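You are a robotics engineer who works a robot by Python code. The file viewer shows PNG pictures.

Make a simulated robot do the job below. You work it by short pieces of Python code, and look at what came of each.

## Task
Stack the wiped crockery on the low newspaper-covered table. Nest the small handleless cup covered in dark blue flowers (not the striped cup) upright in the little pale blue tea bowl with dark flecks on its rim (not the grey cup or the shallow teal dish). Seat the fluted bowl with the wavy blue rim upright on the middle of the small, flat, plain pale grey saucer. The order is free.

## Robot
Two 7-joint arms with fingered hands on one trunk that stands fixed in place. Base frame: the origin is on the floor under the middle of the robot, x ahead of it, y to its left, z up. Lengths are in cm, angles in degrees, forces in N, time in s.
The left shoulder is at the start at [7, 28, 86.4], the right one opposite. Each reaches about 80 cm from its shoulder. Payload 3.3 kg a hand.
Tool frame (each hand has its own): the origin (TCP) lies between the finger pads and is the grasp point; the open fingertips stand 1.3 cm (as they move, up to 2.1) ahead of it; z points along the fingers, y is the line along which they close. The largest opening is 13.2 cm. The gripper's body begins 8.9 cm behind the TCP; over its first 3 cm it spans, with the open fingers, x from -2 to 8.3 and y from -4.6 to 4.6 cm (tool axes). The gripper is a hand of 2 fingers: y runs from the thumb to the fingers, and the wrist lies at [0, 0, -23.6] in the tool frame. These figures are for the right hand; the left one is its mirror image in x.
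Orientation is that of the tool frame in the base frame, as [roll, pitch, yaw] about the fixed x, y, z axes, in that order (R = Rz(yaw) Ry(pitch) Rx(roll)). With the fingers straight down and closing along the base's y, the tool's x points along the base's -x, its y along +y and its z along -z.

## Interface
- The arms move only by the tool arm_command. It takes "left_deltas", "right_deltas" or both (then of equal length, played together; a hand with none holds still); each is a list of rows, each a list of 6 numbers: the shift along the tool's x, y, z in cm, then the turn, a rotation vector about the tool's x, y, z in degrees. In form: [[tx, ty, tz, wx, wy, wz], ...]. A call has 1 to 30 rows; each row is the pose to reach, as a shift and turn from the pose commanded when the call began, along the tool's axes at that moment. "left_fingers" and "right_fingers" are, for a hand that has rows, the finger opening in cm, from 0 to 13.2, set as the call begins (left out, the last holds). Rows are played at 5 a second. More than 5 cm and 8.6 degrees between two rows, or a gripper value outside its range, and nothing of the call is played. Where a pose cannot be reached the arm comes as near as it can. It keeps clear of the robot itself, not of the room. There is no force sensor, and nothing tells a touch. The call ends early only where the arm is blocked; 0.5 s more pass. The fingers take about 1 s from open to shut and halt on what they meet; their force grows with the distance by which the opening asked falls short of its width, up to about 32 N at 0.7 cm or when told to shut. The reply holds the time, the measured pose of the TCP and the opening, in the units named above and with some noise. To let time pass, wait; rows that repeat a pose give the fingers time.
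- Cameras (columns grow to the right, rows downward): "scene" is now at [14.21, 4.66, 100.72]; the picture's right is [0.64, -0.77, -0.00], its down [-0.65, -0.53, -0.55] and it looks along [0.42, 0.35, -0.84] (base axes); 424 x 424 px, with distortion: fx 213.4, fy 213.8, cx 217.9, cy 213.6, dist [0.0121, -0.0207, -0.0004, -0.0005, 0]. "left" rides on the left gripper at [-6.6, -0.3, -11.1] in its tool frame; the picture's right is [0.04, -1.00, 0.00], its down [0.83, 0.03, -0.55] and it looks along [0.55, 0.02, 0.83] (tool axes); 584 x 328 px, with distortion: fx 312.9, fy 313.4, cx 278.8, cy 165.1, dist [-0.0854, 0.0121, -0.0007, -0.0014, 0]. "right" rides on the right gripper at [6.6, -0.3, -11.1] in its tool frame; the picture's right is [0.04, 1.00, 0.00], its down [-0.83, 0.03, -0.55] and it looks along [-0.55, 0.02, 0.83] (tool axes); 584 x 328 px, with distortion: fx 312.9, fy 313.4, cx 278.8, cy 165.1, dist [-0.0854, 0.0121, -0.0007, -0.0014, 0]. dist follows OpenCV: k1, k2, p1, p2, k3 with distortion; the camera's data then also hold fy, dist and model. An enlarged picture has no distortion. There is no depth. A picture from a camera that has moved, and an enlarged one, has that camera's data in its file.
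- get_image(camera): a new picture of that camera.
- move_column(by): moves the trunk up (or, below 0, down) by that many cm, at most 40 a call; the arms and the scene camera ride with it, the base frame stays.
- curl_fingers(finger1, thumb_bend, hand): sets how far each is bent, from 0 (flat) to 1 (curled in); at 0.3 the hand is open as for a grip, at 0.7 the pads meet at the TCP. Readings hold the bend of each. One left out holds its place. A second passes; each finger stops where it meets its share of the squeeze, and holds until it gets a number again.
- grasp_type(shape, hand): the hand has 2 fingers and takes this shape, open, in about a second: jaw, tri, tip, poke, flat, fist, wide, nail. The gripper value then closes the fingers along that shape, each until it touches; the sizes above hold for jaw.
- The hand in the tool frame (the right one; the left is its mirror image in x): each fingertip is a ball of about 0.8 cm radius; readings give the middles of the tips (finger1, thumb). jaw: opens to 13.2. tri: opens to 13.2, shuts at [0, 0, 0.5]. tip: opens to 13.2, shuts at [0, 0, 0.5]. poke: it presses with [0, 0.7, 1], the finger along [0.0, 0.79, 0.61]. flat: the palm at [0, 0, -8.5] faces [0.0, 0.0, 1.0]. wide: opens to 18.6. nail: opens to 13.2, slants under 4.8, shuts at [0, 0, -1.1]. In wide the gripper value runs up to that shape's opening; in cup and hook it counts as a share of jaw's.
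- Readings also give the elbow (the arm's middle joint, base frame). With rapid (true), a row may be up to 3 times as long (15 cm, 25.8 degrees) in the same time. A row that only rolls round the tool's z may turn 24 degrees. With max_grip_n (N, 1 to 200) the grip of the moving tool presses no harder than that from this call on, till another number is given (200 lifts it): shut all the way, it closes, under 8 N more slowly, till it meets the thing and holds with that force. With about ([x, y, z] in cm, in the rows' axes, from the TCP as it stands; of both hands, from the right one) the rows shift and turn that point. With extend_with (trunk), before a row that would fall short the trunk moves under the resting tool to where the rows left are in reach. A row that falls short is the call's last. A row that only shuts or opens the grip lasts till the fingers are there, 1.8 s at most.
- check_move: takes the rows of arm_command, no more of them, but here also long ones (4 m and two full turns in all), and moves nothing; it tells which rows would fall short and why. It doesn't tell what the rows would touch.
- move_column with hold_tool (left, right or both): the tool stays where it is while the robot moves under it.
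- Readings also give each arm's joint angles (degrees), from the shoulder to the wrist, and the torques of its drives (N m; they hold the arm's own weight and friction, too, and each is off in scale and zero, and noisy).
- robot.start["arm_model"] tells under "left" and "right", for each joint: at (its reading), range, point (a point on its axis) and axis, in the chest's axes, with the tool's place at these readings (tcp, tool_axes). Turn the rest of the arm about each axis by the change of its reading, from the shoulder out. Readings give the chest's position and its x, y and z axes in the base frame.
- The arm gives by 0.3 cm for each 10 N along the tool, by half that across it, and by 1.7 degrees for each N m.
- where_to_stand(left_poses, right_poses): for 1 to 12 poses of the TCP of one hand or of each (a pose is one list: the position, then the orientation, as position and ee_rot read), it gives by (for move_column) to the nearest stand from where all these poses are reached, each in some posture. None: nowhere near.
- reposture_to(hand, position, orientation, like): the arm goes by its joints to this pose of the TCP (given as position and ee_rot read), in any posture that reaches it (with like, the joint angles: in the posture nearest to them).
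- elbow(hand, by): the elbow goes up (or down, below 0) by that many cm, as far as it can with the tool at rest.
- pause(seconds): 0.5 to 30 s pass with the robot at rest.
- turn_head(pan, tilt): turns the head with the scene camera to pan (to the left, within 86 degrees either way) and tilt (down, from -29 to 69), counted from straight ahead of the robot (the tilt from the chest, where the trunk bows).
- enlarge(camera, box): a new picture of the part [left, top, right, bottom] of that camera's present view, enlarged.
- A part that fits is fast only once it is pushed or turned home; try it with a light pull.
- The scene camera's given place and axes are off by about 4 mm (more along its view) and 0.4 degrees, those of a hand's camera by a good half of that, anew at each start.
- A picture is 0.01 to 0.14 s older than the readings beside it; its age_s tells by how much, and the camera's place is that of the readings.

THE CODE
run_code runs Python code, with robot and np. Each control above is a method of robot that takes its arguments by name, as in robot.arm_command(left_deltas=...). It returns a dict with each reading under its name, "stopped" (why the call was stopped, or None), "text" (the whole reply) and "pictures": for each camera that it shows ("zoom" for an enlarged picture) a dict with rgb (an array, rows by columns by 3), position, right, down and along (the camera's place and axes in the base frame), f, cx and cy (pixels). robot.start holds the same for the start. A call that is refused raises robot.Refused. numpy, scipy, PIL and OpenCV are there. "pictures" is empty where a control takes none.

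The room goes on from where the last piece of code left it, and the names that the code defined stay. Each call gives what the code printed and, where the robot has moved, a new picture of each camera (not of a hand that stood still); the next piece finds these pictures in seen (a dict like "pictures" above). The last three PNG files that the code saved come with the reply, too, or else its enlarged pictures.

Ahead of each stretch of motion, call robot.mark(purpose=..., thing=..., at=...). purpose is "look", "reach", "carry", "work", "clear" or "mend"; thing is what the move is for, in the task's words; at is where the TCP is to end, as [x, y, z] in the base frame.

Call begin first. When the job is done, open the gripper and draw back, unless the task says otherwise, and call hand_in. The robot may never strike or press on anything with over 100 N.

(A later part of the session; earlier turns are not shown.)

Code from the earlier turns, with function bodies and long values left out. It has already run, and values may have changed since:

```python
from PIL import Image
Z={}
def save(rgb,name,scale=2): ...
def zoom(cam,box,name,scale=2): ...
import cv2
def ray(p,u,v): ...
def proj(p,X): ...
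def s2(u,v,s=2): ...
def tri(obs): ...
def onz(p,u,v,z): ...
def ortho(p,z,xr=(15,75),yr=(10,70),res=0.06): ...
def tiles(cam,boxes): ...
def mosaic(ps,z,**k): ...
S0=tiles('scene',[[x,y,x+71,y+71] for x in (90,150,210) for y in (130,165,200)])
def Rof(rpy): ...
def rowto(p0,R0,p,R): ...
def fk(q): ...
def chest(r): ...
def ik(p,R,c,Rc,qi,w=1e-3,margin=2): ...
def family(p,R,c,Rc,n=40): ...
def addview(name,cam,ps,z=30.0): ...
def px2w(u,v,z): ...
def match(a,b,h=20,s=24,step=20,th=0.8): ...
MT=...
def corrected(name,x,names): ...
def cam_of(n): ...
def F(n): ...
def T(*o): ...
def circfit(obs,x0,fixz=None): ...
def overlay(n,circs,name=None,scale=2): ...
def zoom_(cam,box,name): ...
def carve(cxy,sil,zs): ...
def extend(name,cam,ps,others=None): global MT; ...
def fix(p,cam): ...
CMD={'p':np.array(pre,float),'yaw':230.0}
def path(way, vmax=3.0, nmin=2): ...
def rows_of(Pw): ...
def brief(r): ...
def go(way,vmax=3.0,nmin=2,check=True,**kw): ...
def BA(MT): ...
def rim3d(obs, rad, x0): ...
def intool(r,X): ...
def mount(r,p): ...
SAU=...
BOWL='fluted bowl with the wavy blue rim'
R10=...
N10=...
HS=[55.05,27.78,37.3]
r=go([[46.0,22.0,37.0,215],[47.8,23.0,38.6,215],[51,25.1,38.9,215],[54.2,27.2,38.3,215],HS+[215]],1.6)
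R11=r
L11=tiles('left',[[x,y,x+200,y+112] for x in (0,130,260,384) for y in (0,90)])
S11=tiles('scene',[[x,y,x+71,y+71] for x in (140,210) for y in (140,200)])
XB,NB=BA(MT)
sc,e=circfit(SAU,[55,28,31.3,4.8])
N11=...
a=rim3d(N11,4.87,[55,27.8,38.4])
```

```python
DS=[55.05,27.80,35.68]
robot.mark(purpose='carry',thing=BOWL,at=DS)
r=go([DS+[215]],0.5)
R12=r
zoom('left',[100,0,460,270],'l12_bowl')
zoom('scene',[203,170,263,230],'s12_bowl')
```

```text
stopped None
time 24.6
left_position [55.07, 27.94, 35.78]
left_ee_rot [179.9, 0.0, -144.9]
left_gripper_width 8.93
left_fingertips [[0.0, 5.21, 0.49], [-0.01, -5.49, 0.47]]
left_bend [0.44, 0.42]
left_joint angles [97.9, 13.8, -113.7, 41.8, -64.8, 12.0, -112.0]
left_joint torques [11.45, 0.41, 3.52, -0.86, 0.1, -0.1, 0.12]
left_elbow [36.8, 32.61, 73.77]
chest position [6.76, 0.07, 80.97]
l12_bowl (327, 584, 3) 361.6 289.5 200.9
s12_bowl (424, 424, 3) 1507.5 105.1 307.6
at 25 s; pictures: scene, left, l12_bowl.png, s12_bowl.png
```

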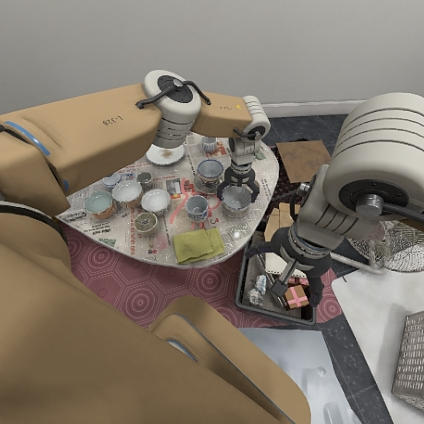

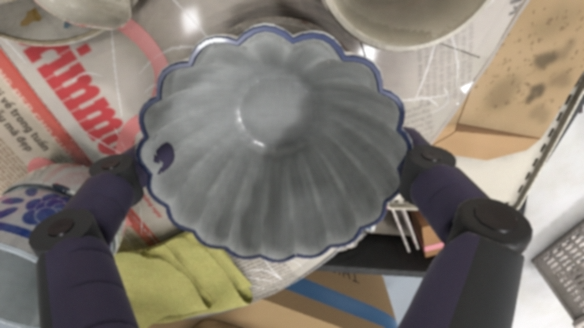

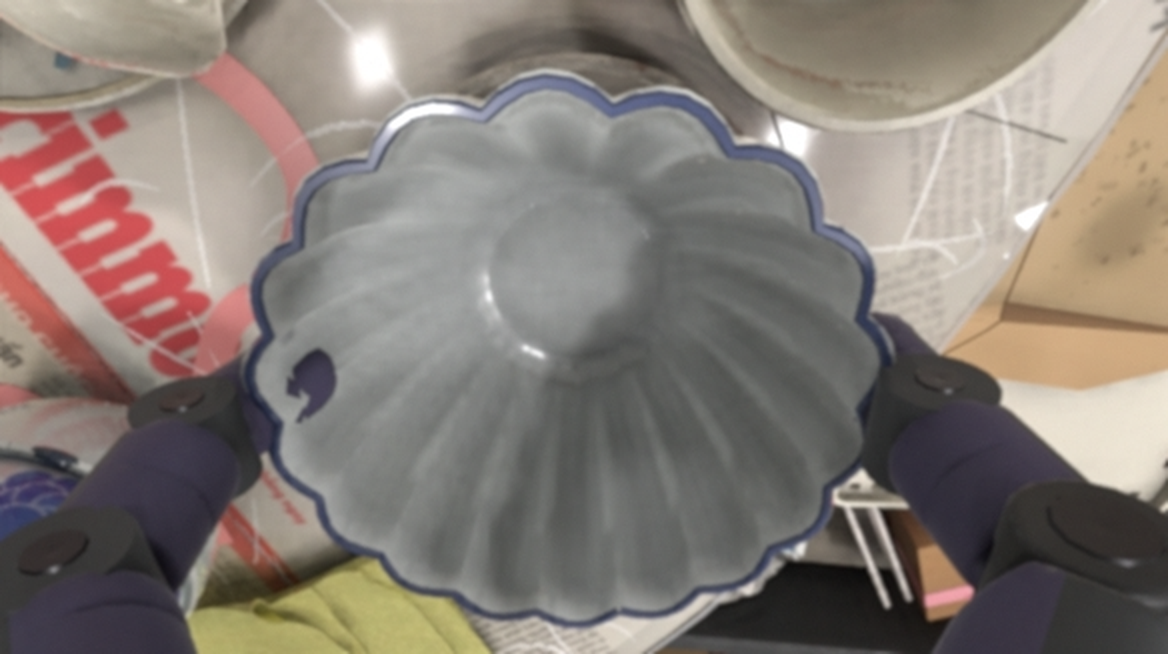

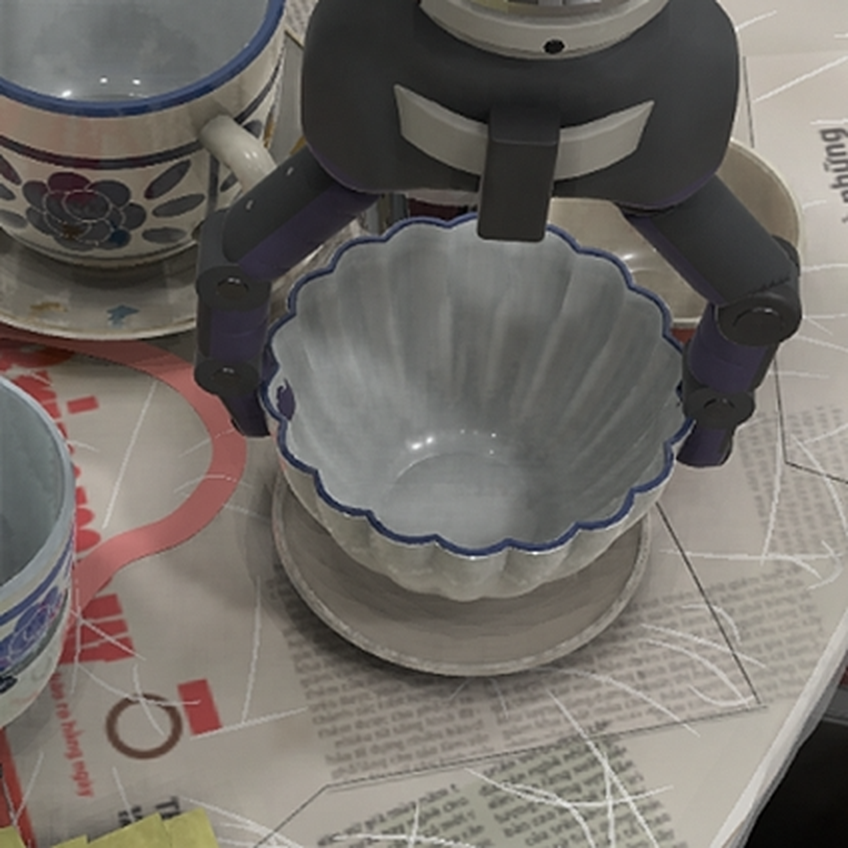

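```python
DS=[55.03,27.77,35.43]
robot.mark(purpose='carry',thing=BOWL,at=DS)
r=go([DS+[215]],0.2)
R13=r
zoom('left',[100,0,460,270],'l13_bowl')
zoom('scene',[203,170,263,230],'s13_bowl')
def shift(a,b,box):
    A=cv2.cvtColor(Z[a]['rgb'].astype('uint8'),cv2.COLOR_RGB2GRAY).astype('float32');B=cv2.cvtColor(Z[b]['rgb'].astype('uint8'),cv2.COLOR_RGB2GRAY).astype('float32')
    l,t,rr,bb=[int(x/2) for x in box];s=24
    B=cv2.copyMakeBorder(B,s,s,s,s,cv2.BORDER_REPLICATE)
    m=cv2.matchTemplate(B[t:bb+2*s,l:rr+2*s],A[t:bb,l:rr],cv2.TM_CCOEFF_NORMED);_,mx,_,(i,j)=cv2.minMaxLoc(m)
    di=0.5*(m[j,i-1]-m[j,i+1])/(m[j,i-1]-2*mx+m[j,i+1]);dj=0.5*(m[j-1,i]-m[j+1,i])/(m[j-1,i]-2*mx+m[j+1,i])
    return round(float(i+di-s),2),round(float(j+dj-s),2),round(mx,2)
print('bowl in scene',shift('s11_bowl','s12_bowl',(380,470,600,530)),shift('s12_bowl','s13_bowl',(380,500,600,570)))
print('hand in scene',shift('s11_bowl','s12_bowl',(400,30,660,140)),shift('s12_bowl','s13_bowl',(400,80,660,190)))
print('table in scene',shift('s12_bowl','s13_bowl',(100,660,400,800)))
print('bowl in hand',shift('l11_bowl','l12_bowl',(500,80,720,160)),shift('l12_bowl','l13_bowl',(500,80,720,160)),shift('l12_bowl','l13_bowl',(440,560,720,620)))
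```

```text
stopped None
time 25.3
left_position [55.08, 27.72, 35.56]
left_ee_rot [179.8, -0.1, -144.8]
left_gripper_width 8.9
left_fingertips [[0.0, 5.21, 0.49], [-0.01, -5.49, 0.47]]
left_bend [0.44, 0.42]
left_joint angles [97.7, 13.2, -114.1, 41.0, -64.6, 12.3, -112.1]
left_joint torques [9.79, -0.03, 2.57, -1.08, 0.15, 0.05, 0.01]
left_elbow [36.39, 32.45, 73.91]
chest position [6.73, 0.06, 80.98]
l13_bowl (327, 584, 3) 361.6 289.5 200.9
s13_bowl (424, 424, 3) 1507.5 105.1 307.6
bowl in scene (-4.19, 16.94, 0.95) (1.65, 1.97, 0.97)
Traceback (most recent call last):
  File "code39", line 16, in <module>
    print('hand in scene',shift('s11_bowl','s12_bowl',(400,30,660,140)),shift('s12_bowl','s13_bowl',(400,80,660,190)))
                          ~~~~~^^^^^^^^^^^^^^^^^^^^^^^^^^^^^^^^^^^^^^^^
  File "code39", line 13, in shift
    di=0.5*(m[j,i-1]-m[j,i+1])/(m[j,i-1]-2*mx+m[j,i+1]);dj=0.5*(m[j-1,i]-m[j+1,i])/(m[j-1,i]-2*mx+m[j+1,i])
                                                                         ~^^^^^^^
IndexError: index 49 is out of bounds for axis 0 with size 49
at 25 s; pictures: scene, l13_bowl.png, s13_bowl.png
```

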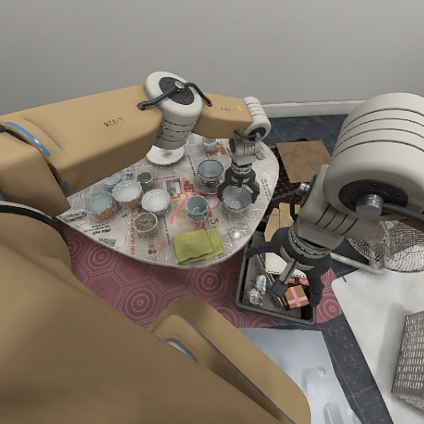

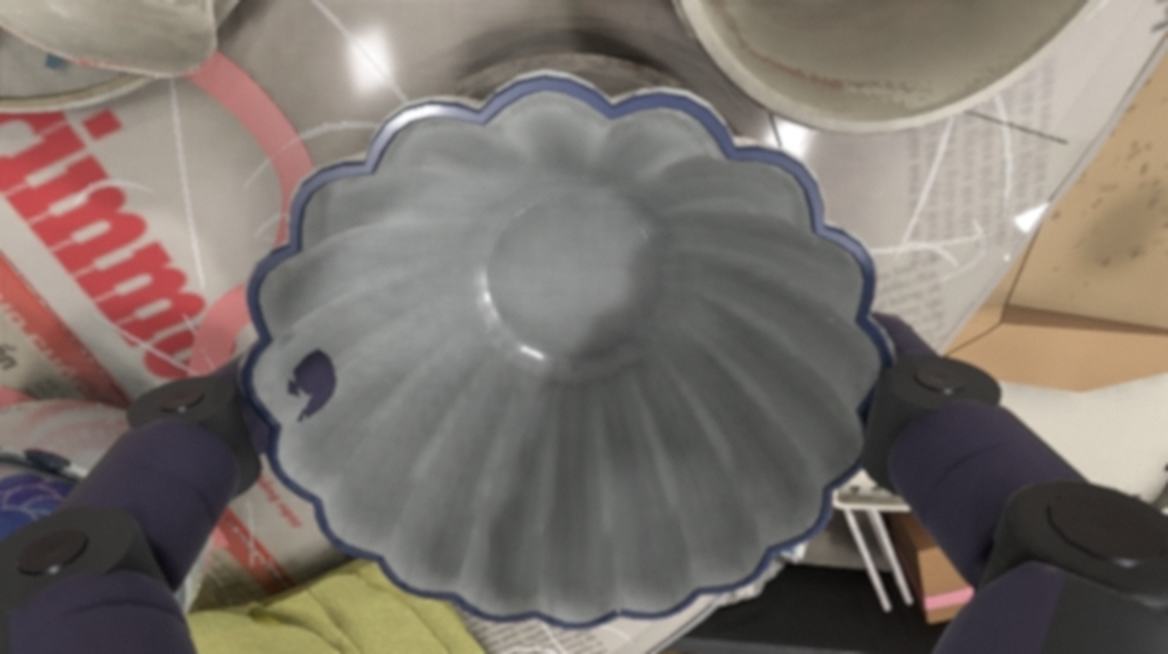

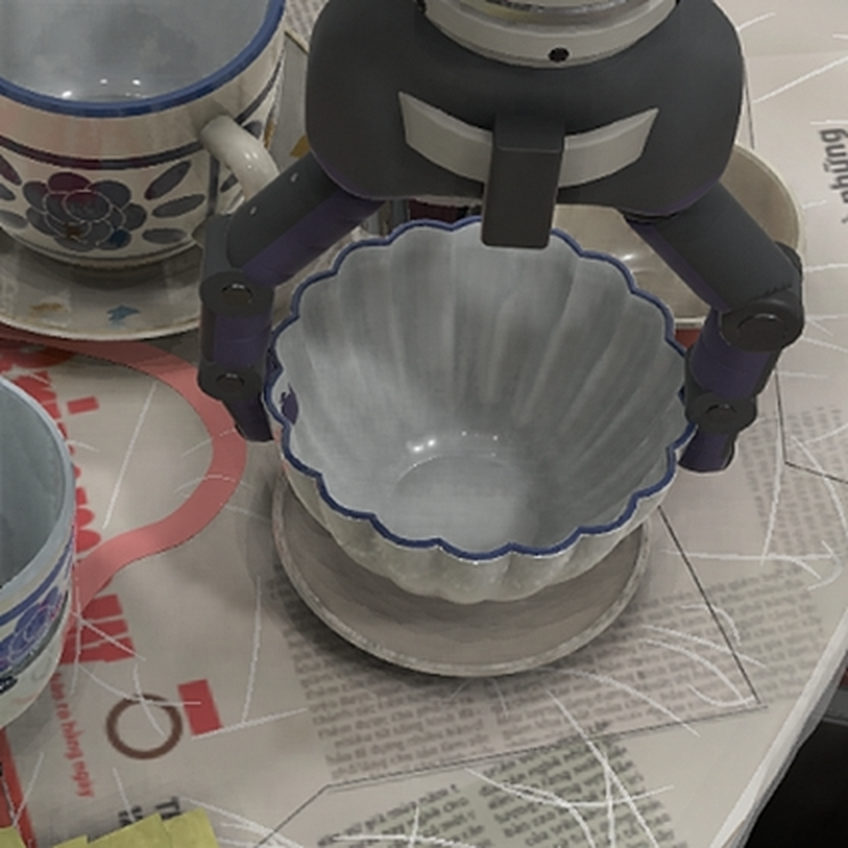

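```python
E=[50.0,28.5,52.0]
Pw=path([[55.03,27.77,39.0,215],[54.8,27.8,42.5,215],E+[215]],2.8)
print(np.round(Pw,1))
rows=[[0,0,0,0,0,0]]+rows_of(Pw)
t=robot.check_move(left_deltas=rows)['text'];print(t)
if 'would fall short' not in t:
    robot.mark(purpose='clear',thing=BOWL,at=E)
    r=robot.arm_command(left_deltas=rows,left_fingers=13.2);CMD['p']=np.array(E);brief(r);R14=r
    zoom('scene',[203,170,263,230],'s14_bowl')
    zoom('scene',[165,165,265,265],'s14_all')
    zoom('left',[100,0,400,170],'l14')
```

```text
[[ 55.   27.8  36.6 215. ]
 [ 55.   27.8  38.4 215. ]
 [ 55.   27.8  40.6 215. ]
 [ 54.7  27.8  43.  215. ]
 [ 54.1  27.9  45.4 215. ]
 [ 53.2  28.   47.6 215. ]
 [ 52.   28.2  49.6 215. ]
 [ 50.8  28.4  51.1 215. ]
 [ 50.   28.5  52.  215. ]]
every row is in reach
left fingertips at the last pose, as now bent (base frame): [[47.0, 32.8, 51.5], [53.2, 24.0, 51.5]]
stopped None
time 28.6
left_position [49.96, 28.31, 51.81]
left_ee_rot [180.0, -0.1, -144.8]
left_gripper_width 13.15
left_fingertips [[0.0, 7.41, 0.48], [0.02, -7.47, 0.46]]
left_bend [0.3, 0.3]
left_joint angles [125.9, 30.3, -116.6, 87.7, -73.2, 15.8, -88.6]
left_joint torques [9.56, -1.21, 5.45, -1.49, -0.13, 0.05, 0.01]
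left_elbow [33.79, 40.63, 86.76]
chest position [6.81, 0.14, 80.98]
s14_bowl (424, 424, 3) 1507.5 105.1 307.6
s14_all (424, 424, 3) 905.1 224.3 205.8
l14 (327, 584, 3) 574.5 348.5 317.9
at 29 s; pictures: scene, left, s14_bowl.png, s14_all.png, l14.png
```

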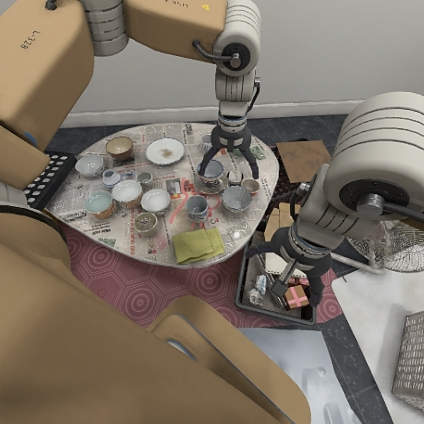

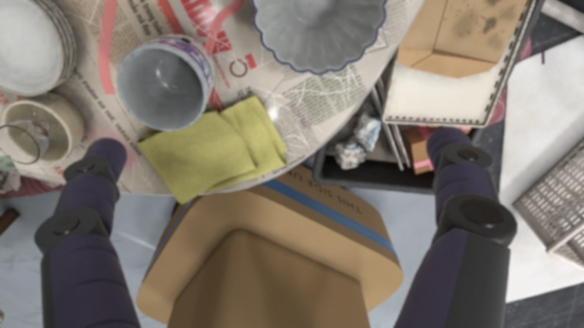

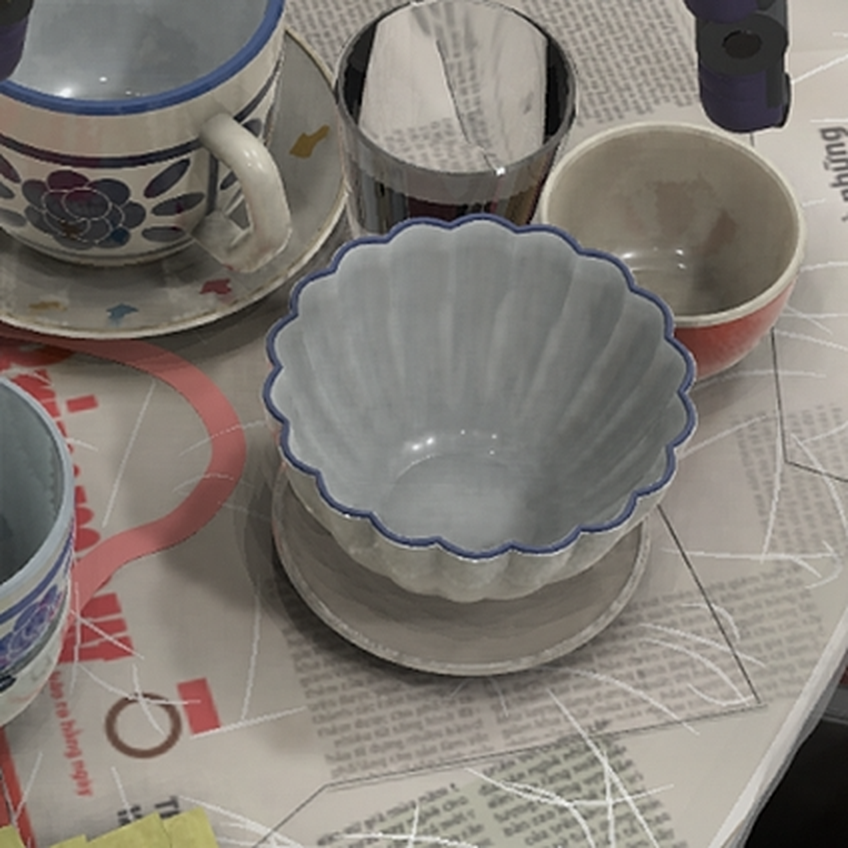

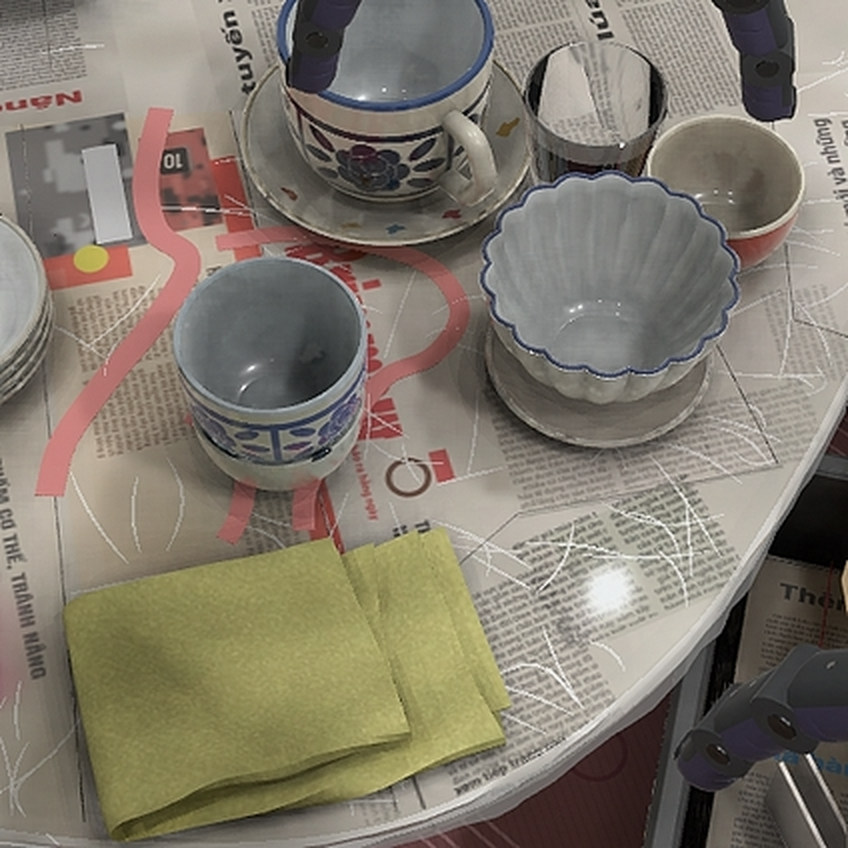

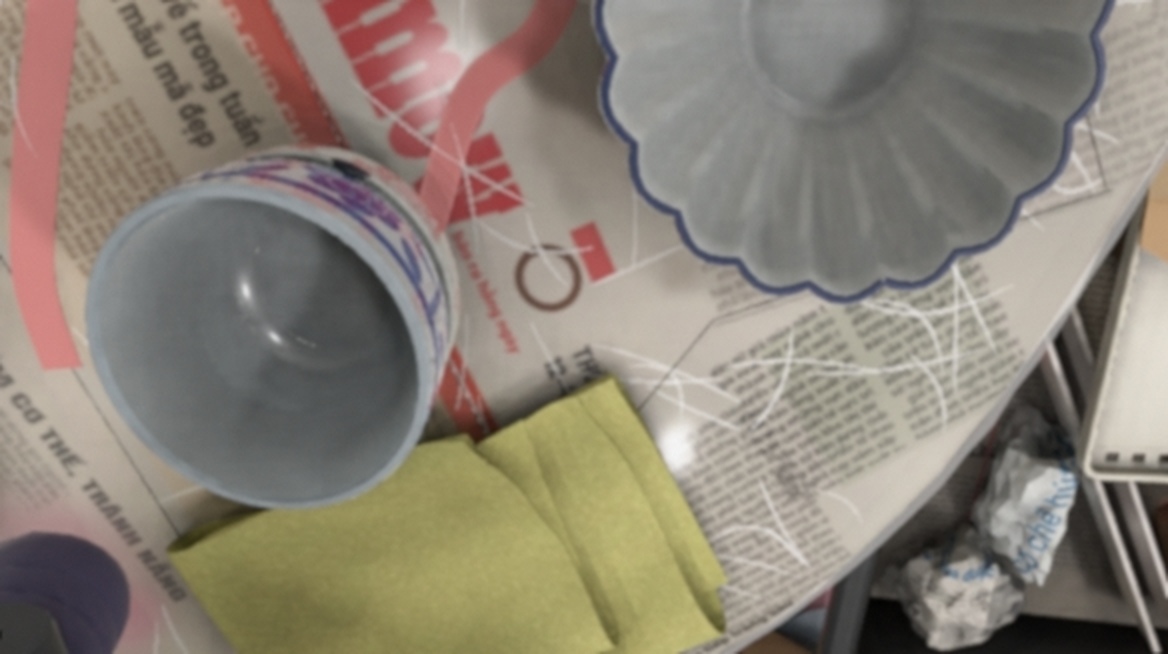

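```python
N14={'s14_bowl':[(438,541),(511,546),(579,529),(635,494),(373,516),(319,473),(288,420),(673,443),(685,392),(670,336),(636,288),(581,250),(331,273),(386,239),(450,226),(517,230),(291,315),(277,366)],
'l14':[(610,60),(634,141),(677,213),(738,261),(808,285),(883,283),(953,255),(1019,201),(1069,124),(1096,36)]}
print('bowl',rim3d(N14,4.87,[55,27.8,36.7]),'saucer',circfit({'s14_bowl':[(272,515),(650,540),(460,672),(330,622),(590,636)]},[55,28,31.3,4.85],fixz=31.32))
print('cup',rim3d({'l14':[(86,325),(310,508),(436,380),(230,182),(150,447)],'s14_all':[(174,335),(367,330),(272,258),(268,420)]},3.66,[43,35,38.5]))
S14=tiles('scene',[[x,y,x+71,y+71] for x in (60,110,160,215) for y in (120,165,200)])
a,_=mosaic([fix(p,'scene') for p in S0],30.15,xr=(10,95),yr=(10,95),res=0.12)
b_,_=mosaic([fix(p,'scene') for p in S14],30.15,xr=(10,95),yr=(10,95),res=0.12)
Image.fromarray(np.hstack([a,b_])).save('cmp.png')
```

```text
bowl (array([55.09, 27.83, 36.8 ]), array([-0.3,  0.2]), np.float64(0.1)) saucer (array([55.02, 27.85, 31.3 ,  4.86]), np.float64(0.02))
cup (array([43.15, 35.17, 38.4 ]), array([ 0.9, -4.3]), np.float64(0.08))
at 29 s; pictures: cmp.png
```

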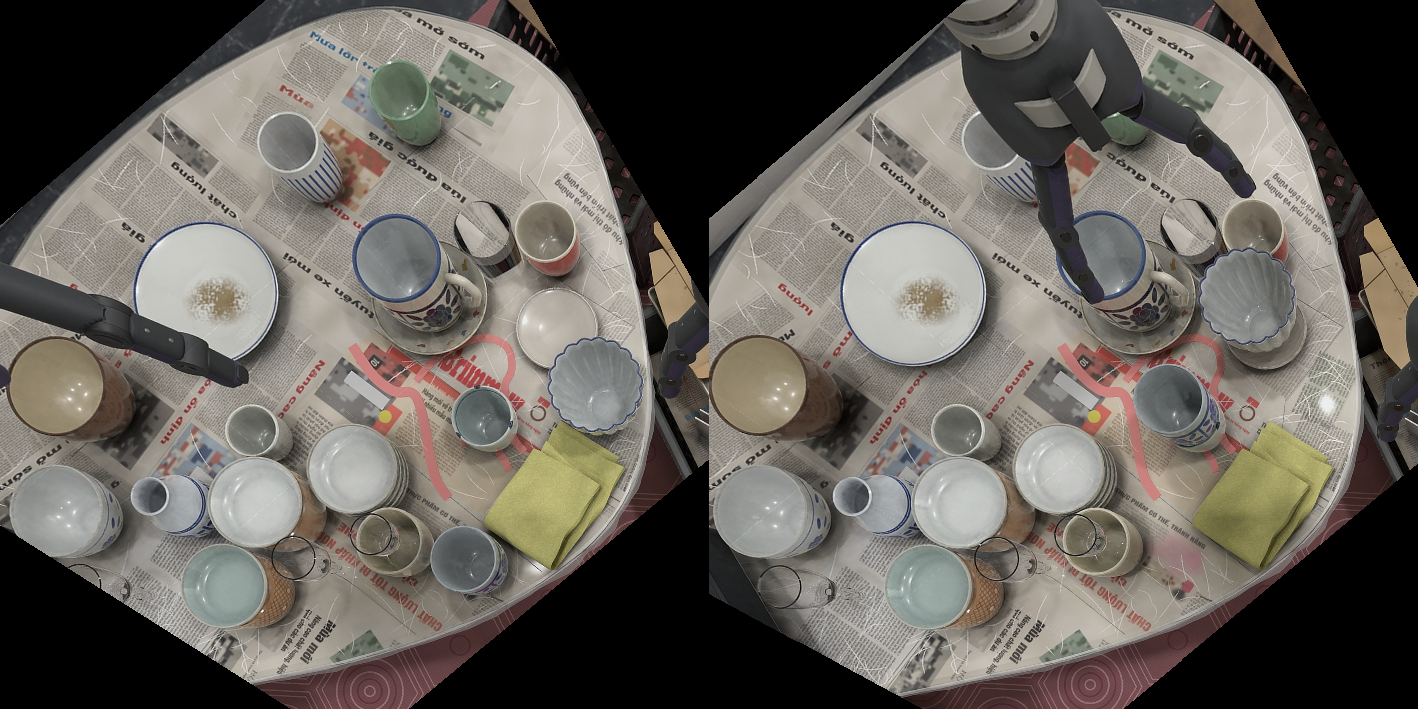

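```python
zoom('scene',[181,190,213,222],'s15_cup')
zoom('left',[105,25,235,140],'l15_cup')
zoom('right',[500,105,584,200],'r15_cup')
```

```text
s15_cup (424, 424, 3) 2827.7 488.9 312.4
l15_cup (327, 584, 3) 848.6 596.8 395.1
r15_cup (327, 584, 3) 986.5 -497.2 206.3
at 29 s; pictures: s15_cup.png, l15_cup.png, r15_cup.png
```

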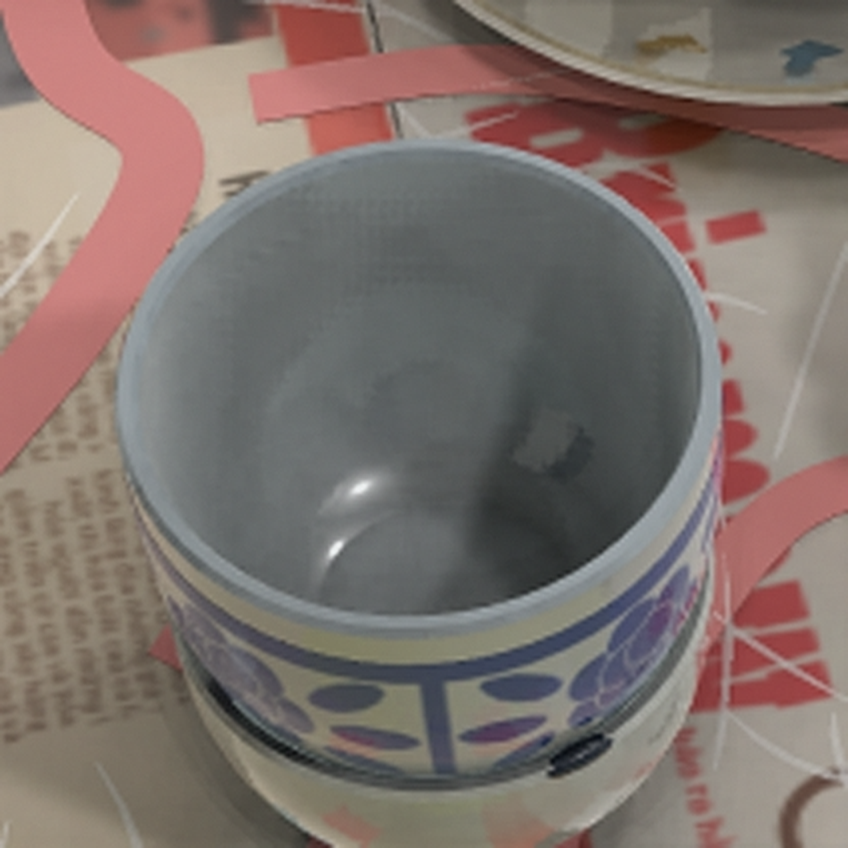

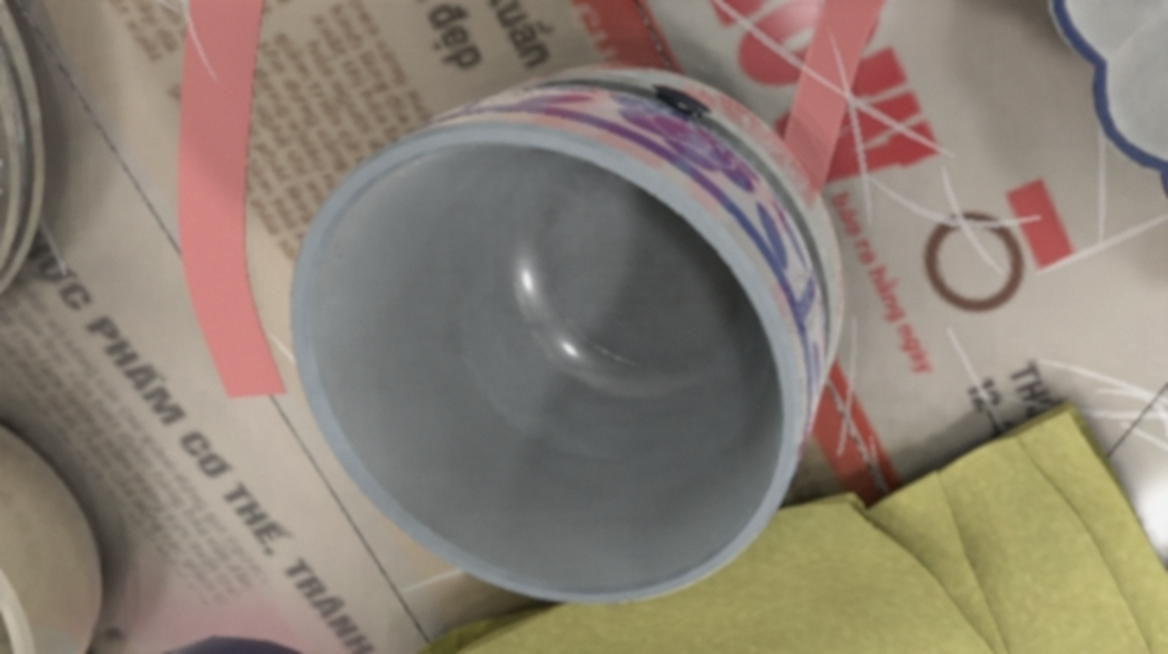

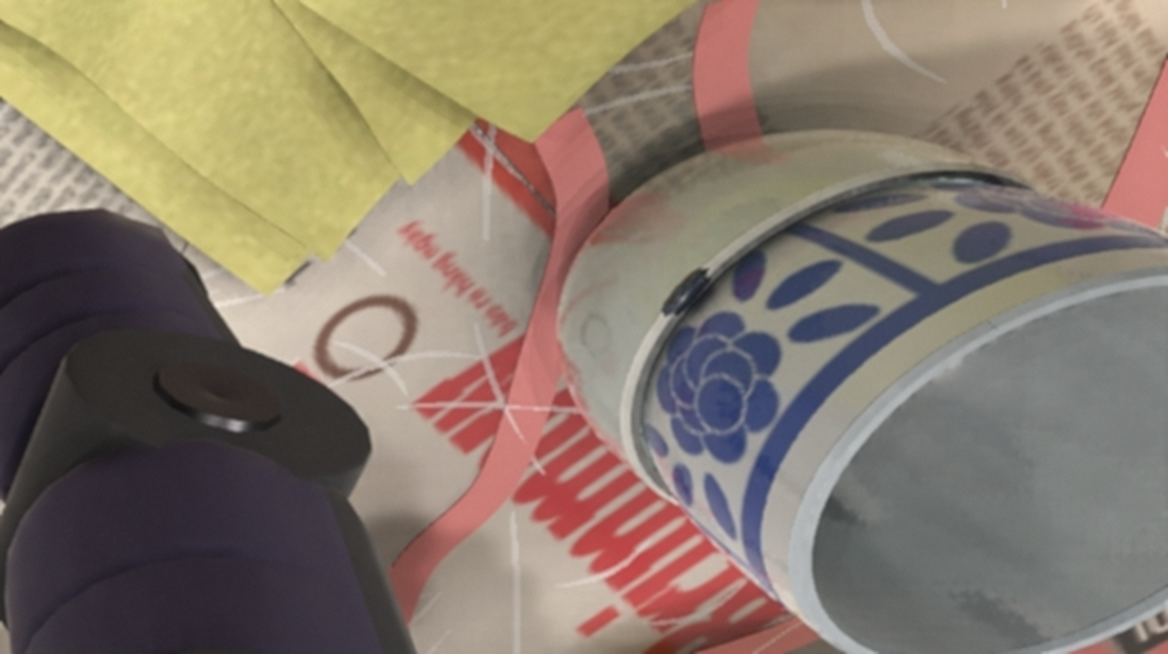

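```python
O={'s15_cup':[(117,400),(722,375),(430,139),(400,636),(600,182),(220,202),(600,574),(200,566)],'l15_cup':[(291,320),(600,603),(805,410),(490,124),(400,527),(735,556),(340,183),(700,203)]}
print(rim3d(O,3.66,[43,35,38.5]))
for k in O: print(k,rim3d({k:O[k]},3.66,[43,35,38.5]))
print(T(('s15_cup',580,754),('r15_cup',686,292)))
```

```text
(array([43.17, 35.22, 38.56]), array([-0.1, -1.5]), np.float64(0.11))
s15_cup (array([43.06, 35.2 , 38.71]), array([-0.5, -0.9]), np.float64(0.04))
l15_cup (array([43.28, 35.14, 38.72]), array([-0.4, -2.3]), np.float64(0.02))
(array([42.26, 32.21, 34.1 ]), array([0.05, 0.05]))
at 29 s; pictures: none, as the robot has not moved
```

Request:
hand_in()

```text
Handed in.
```

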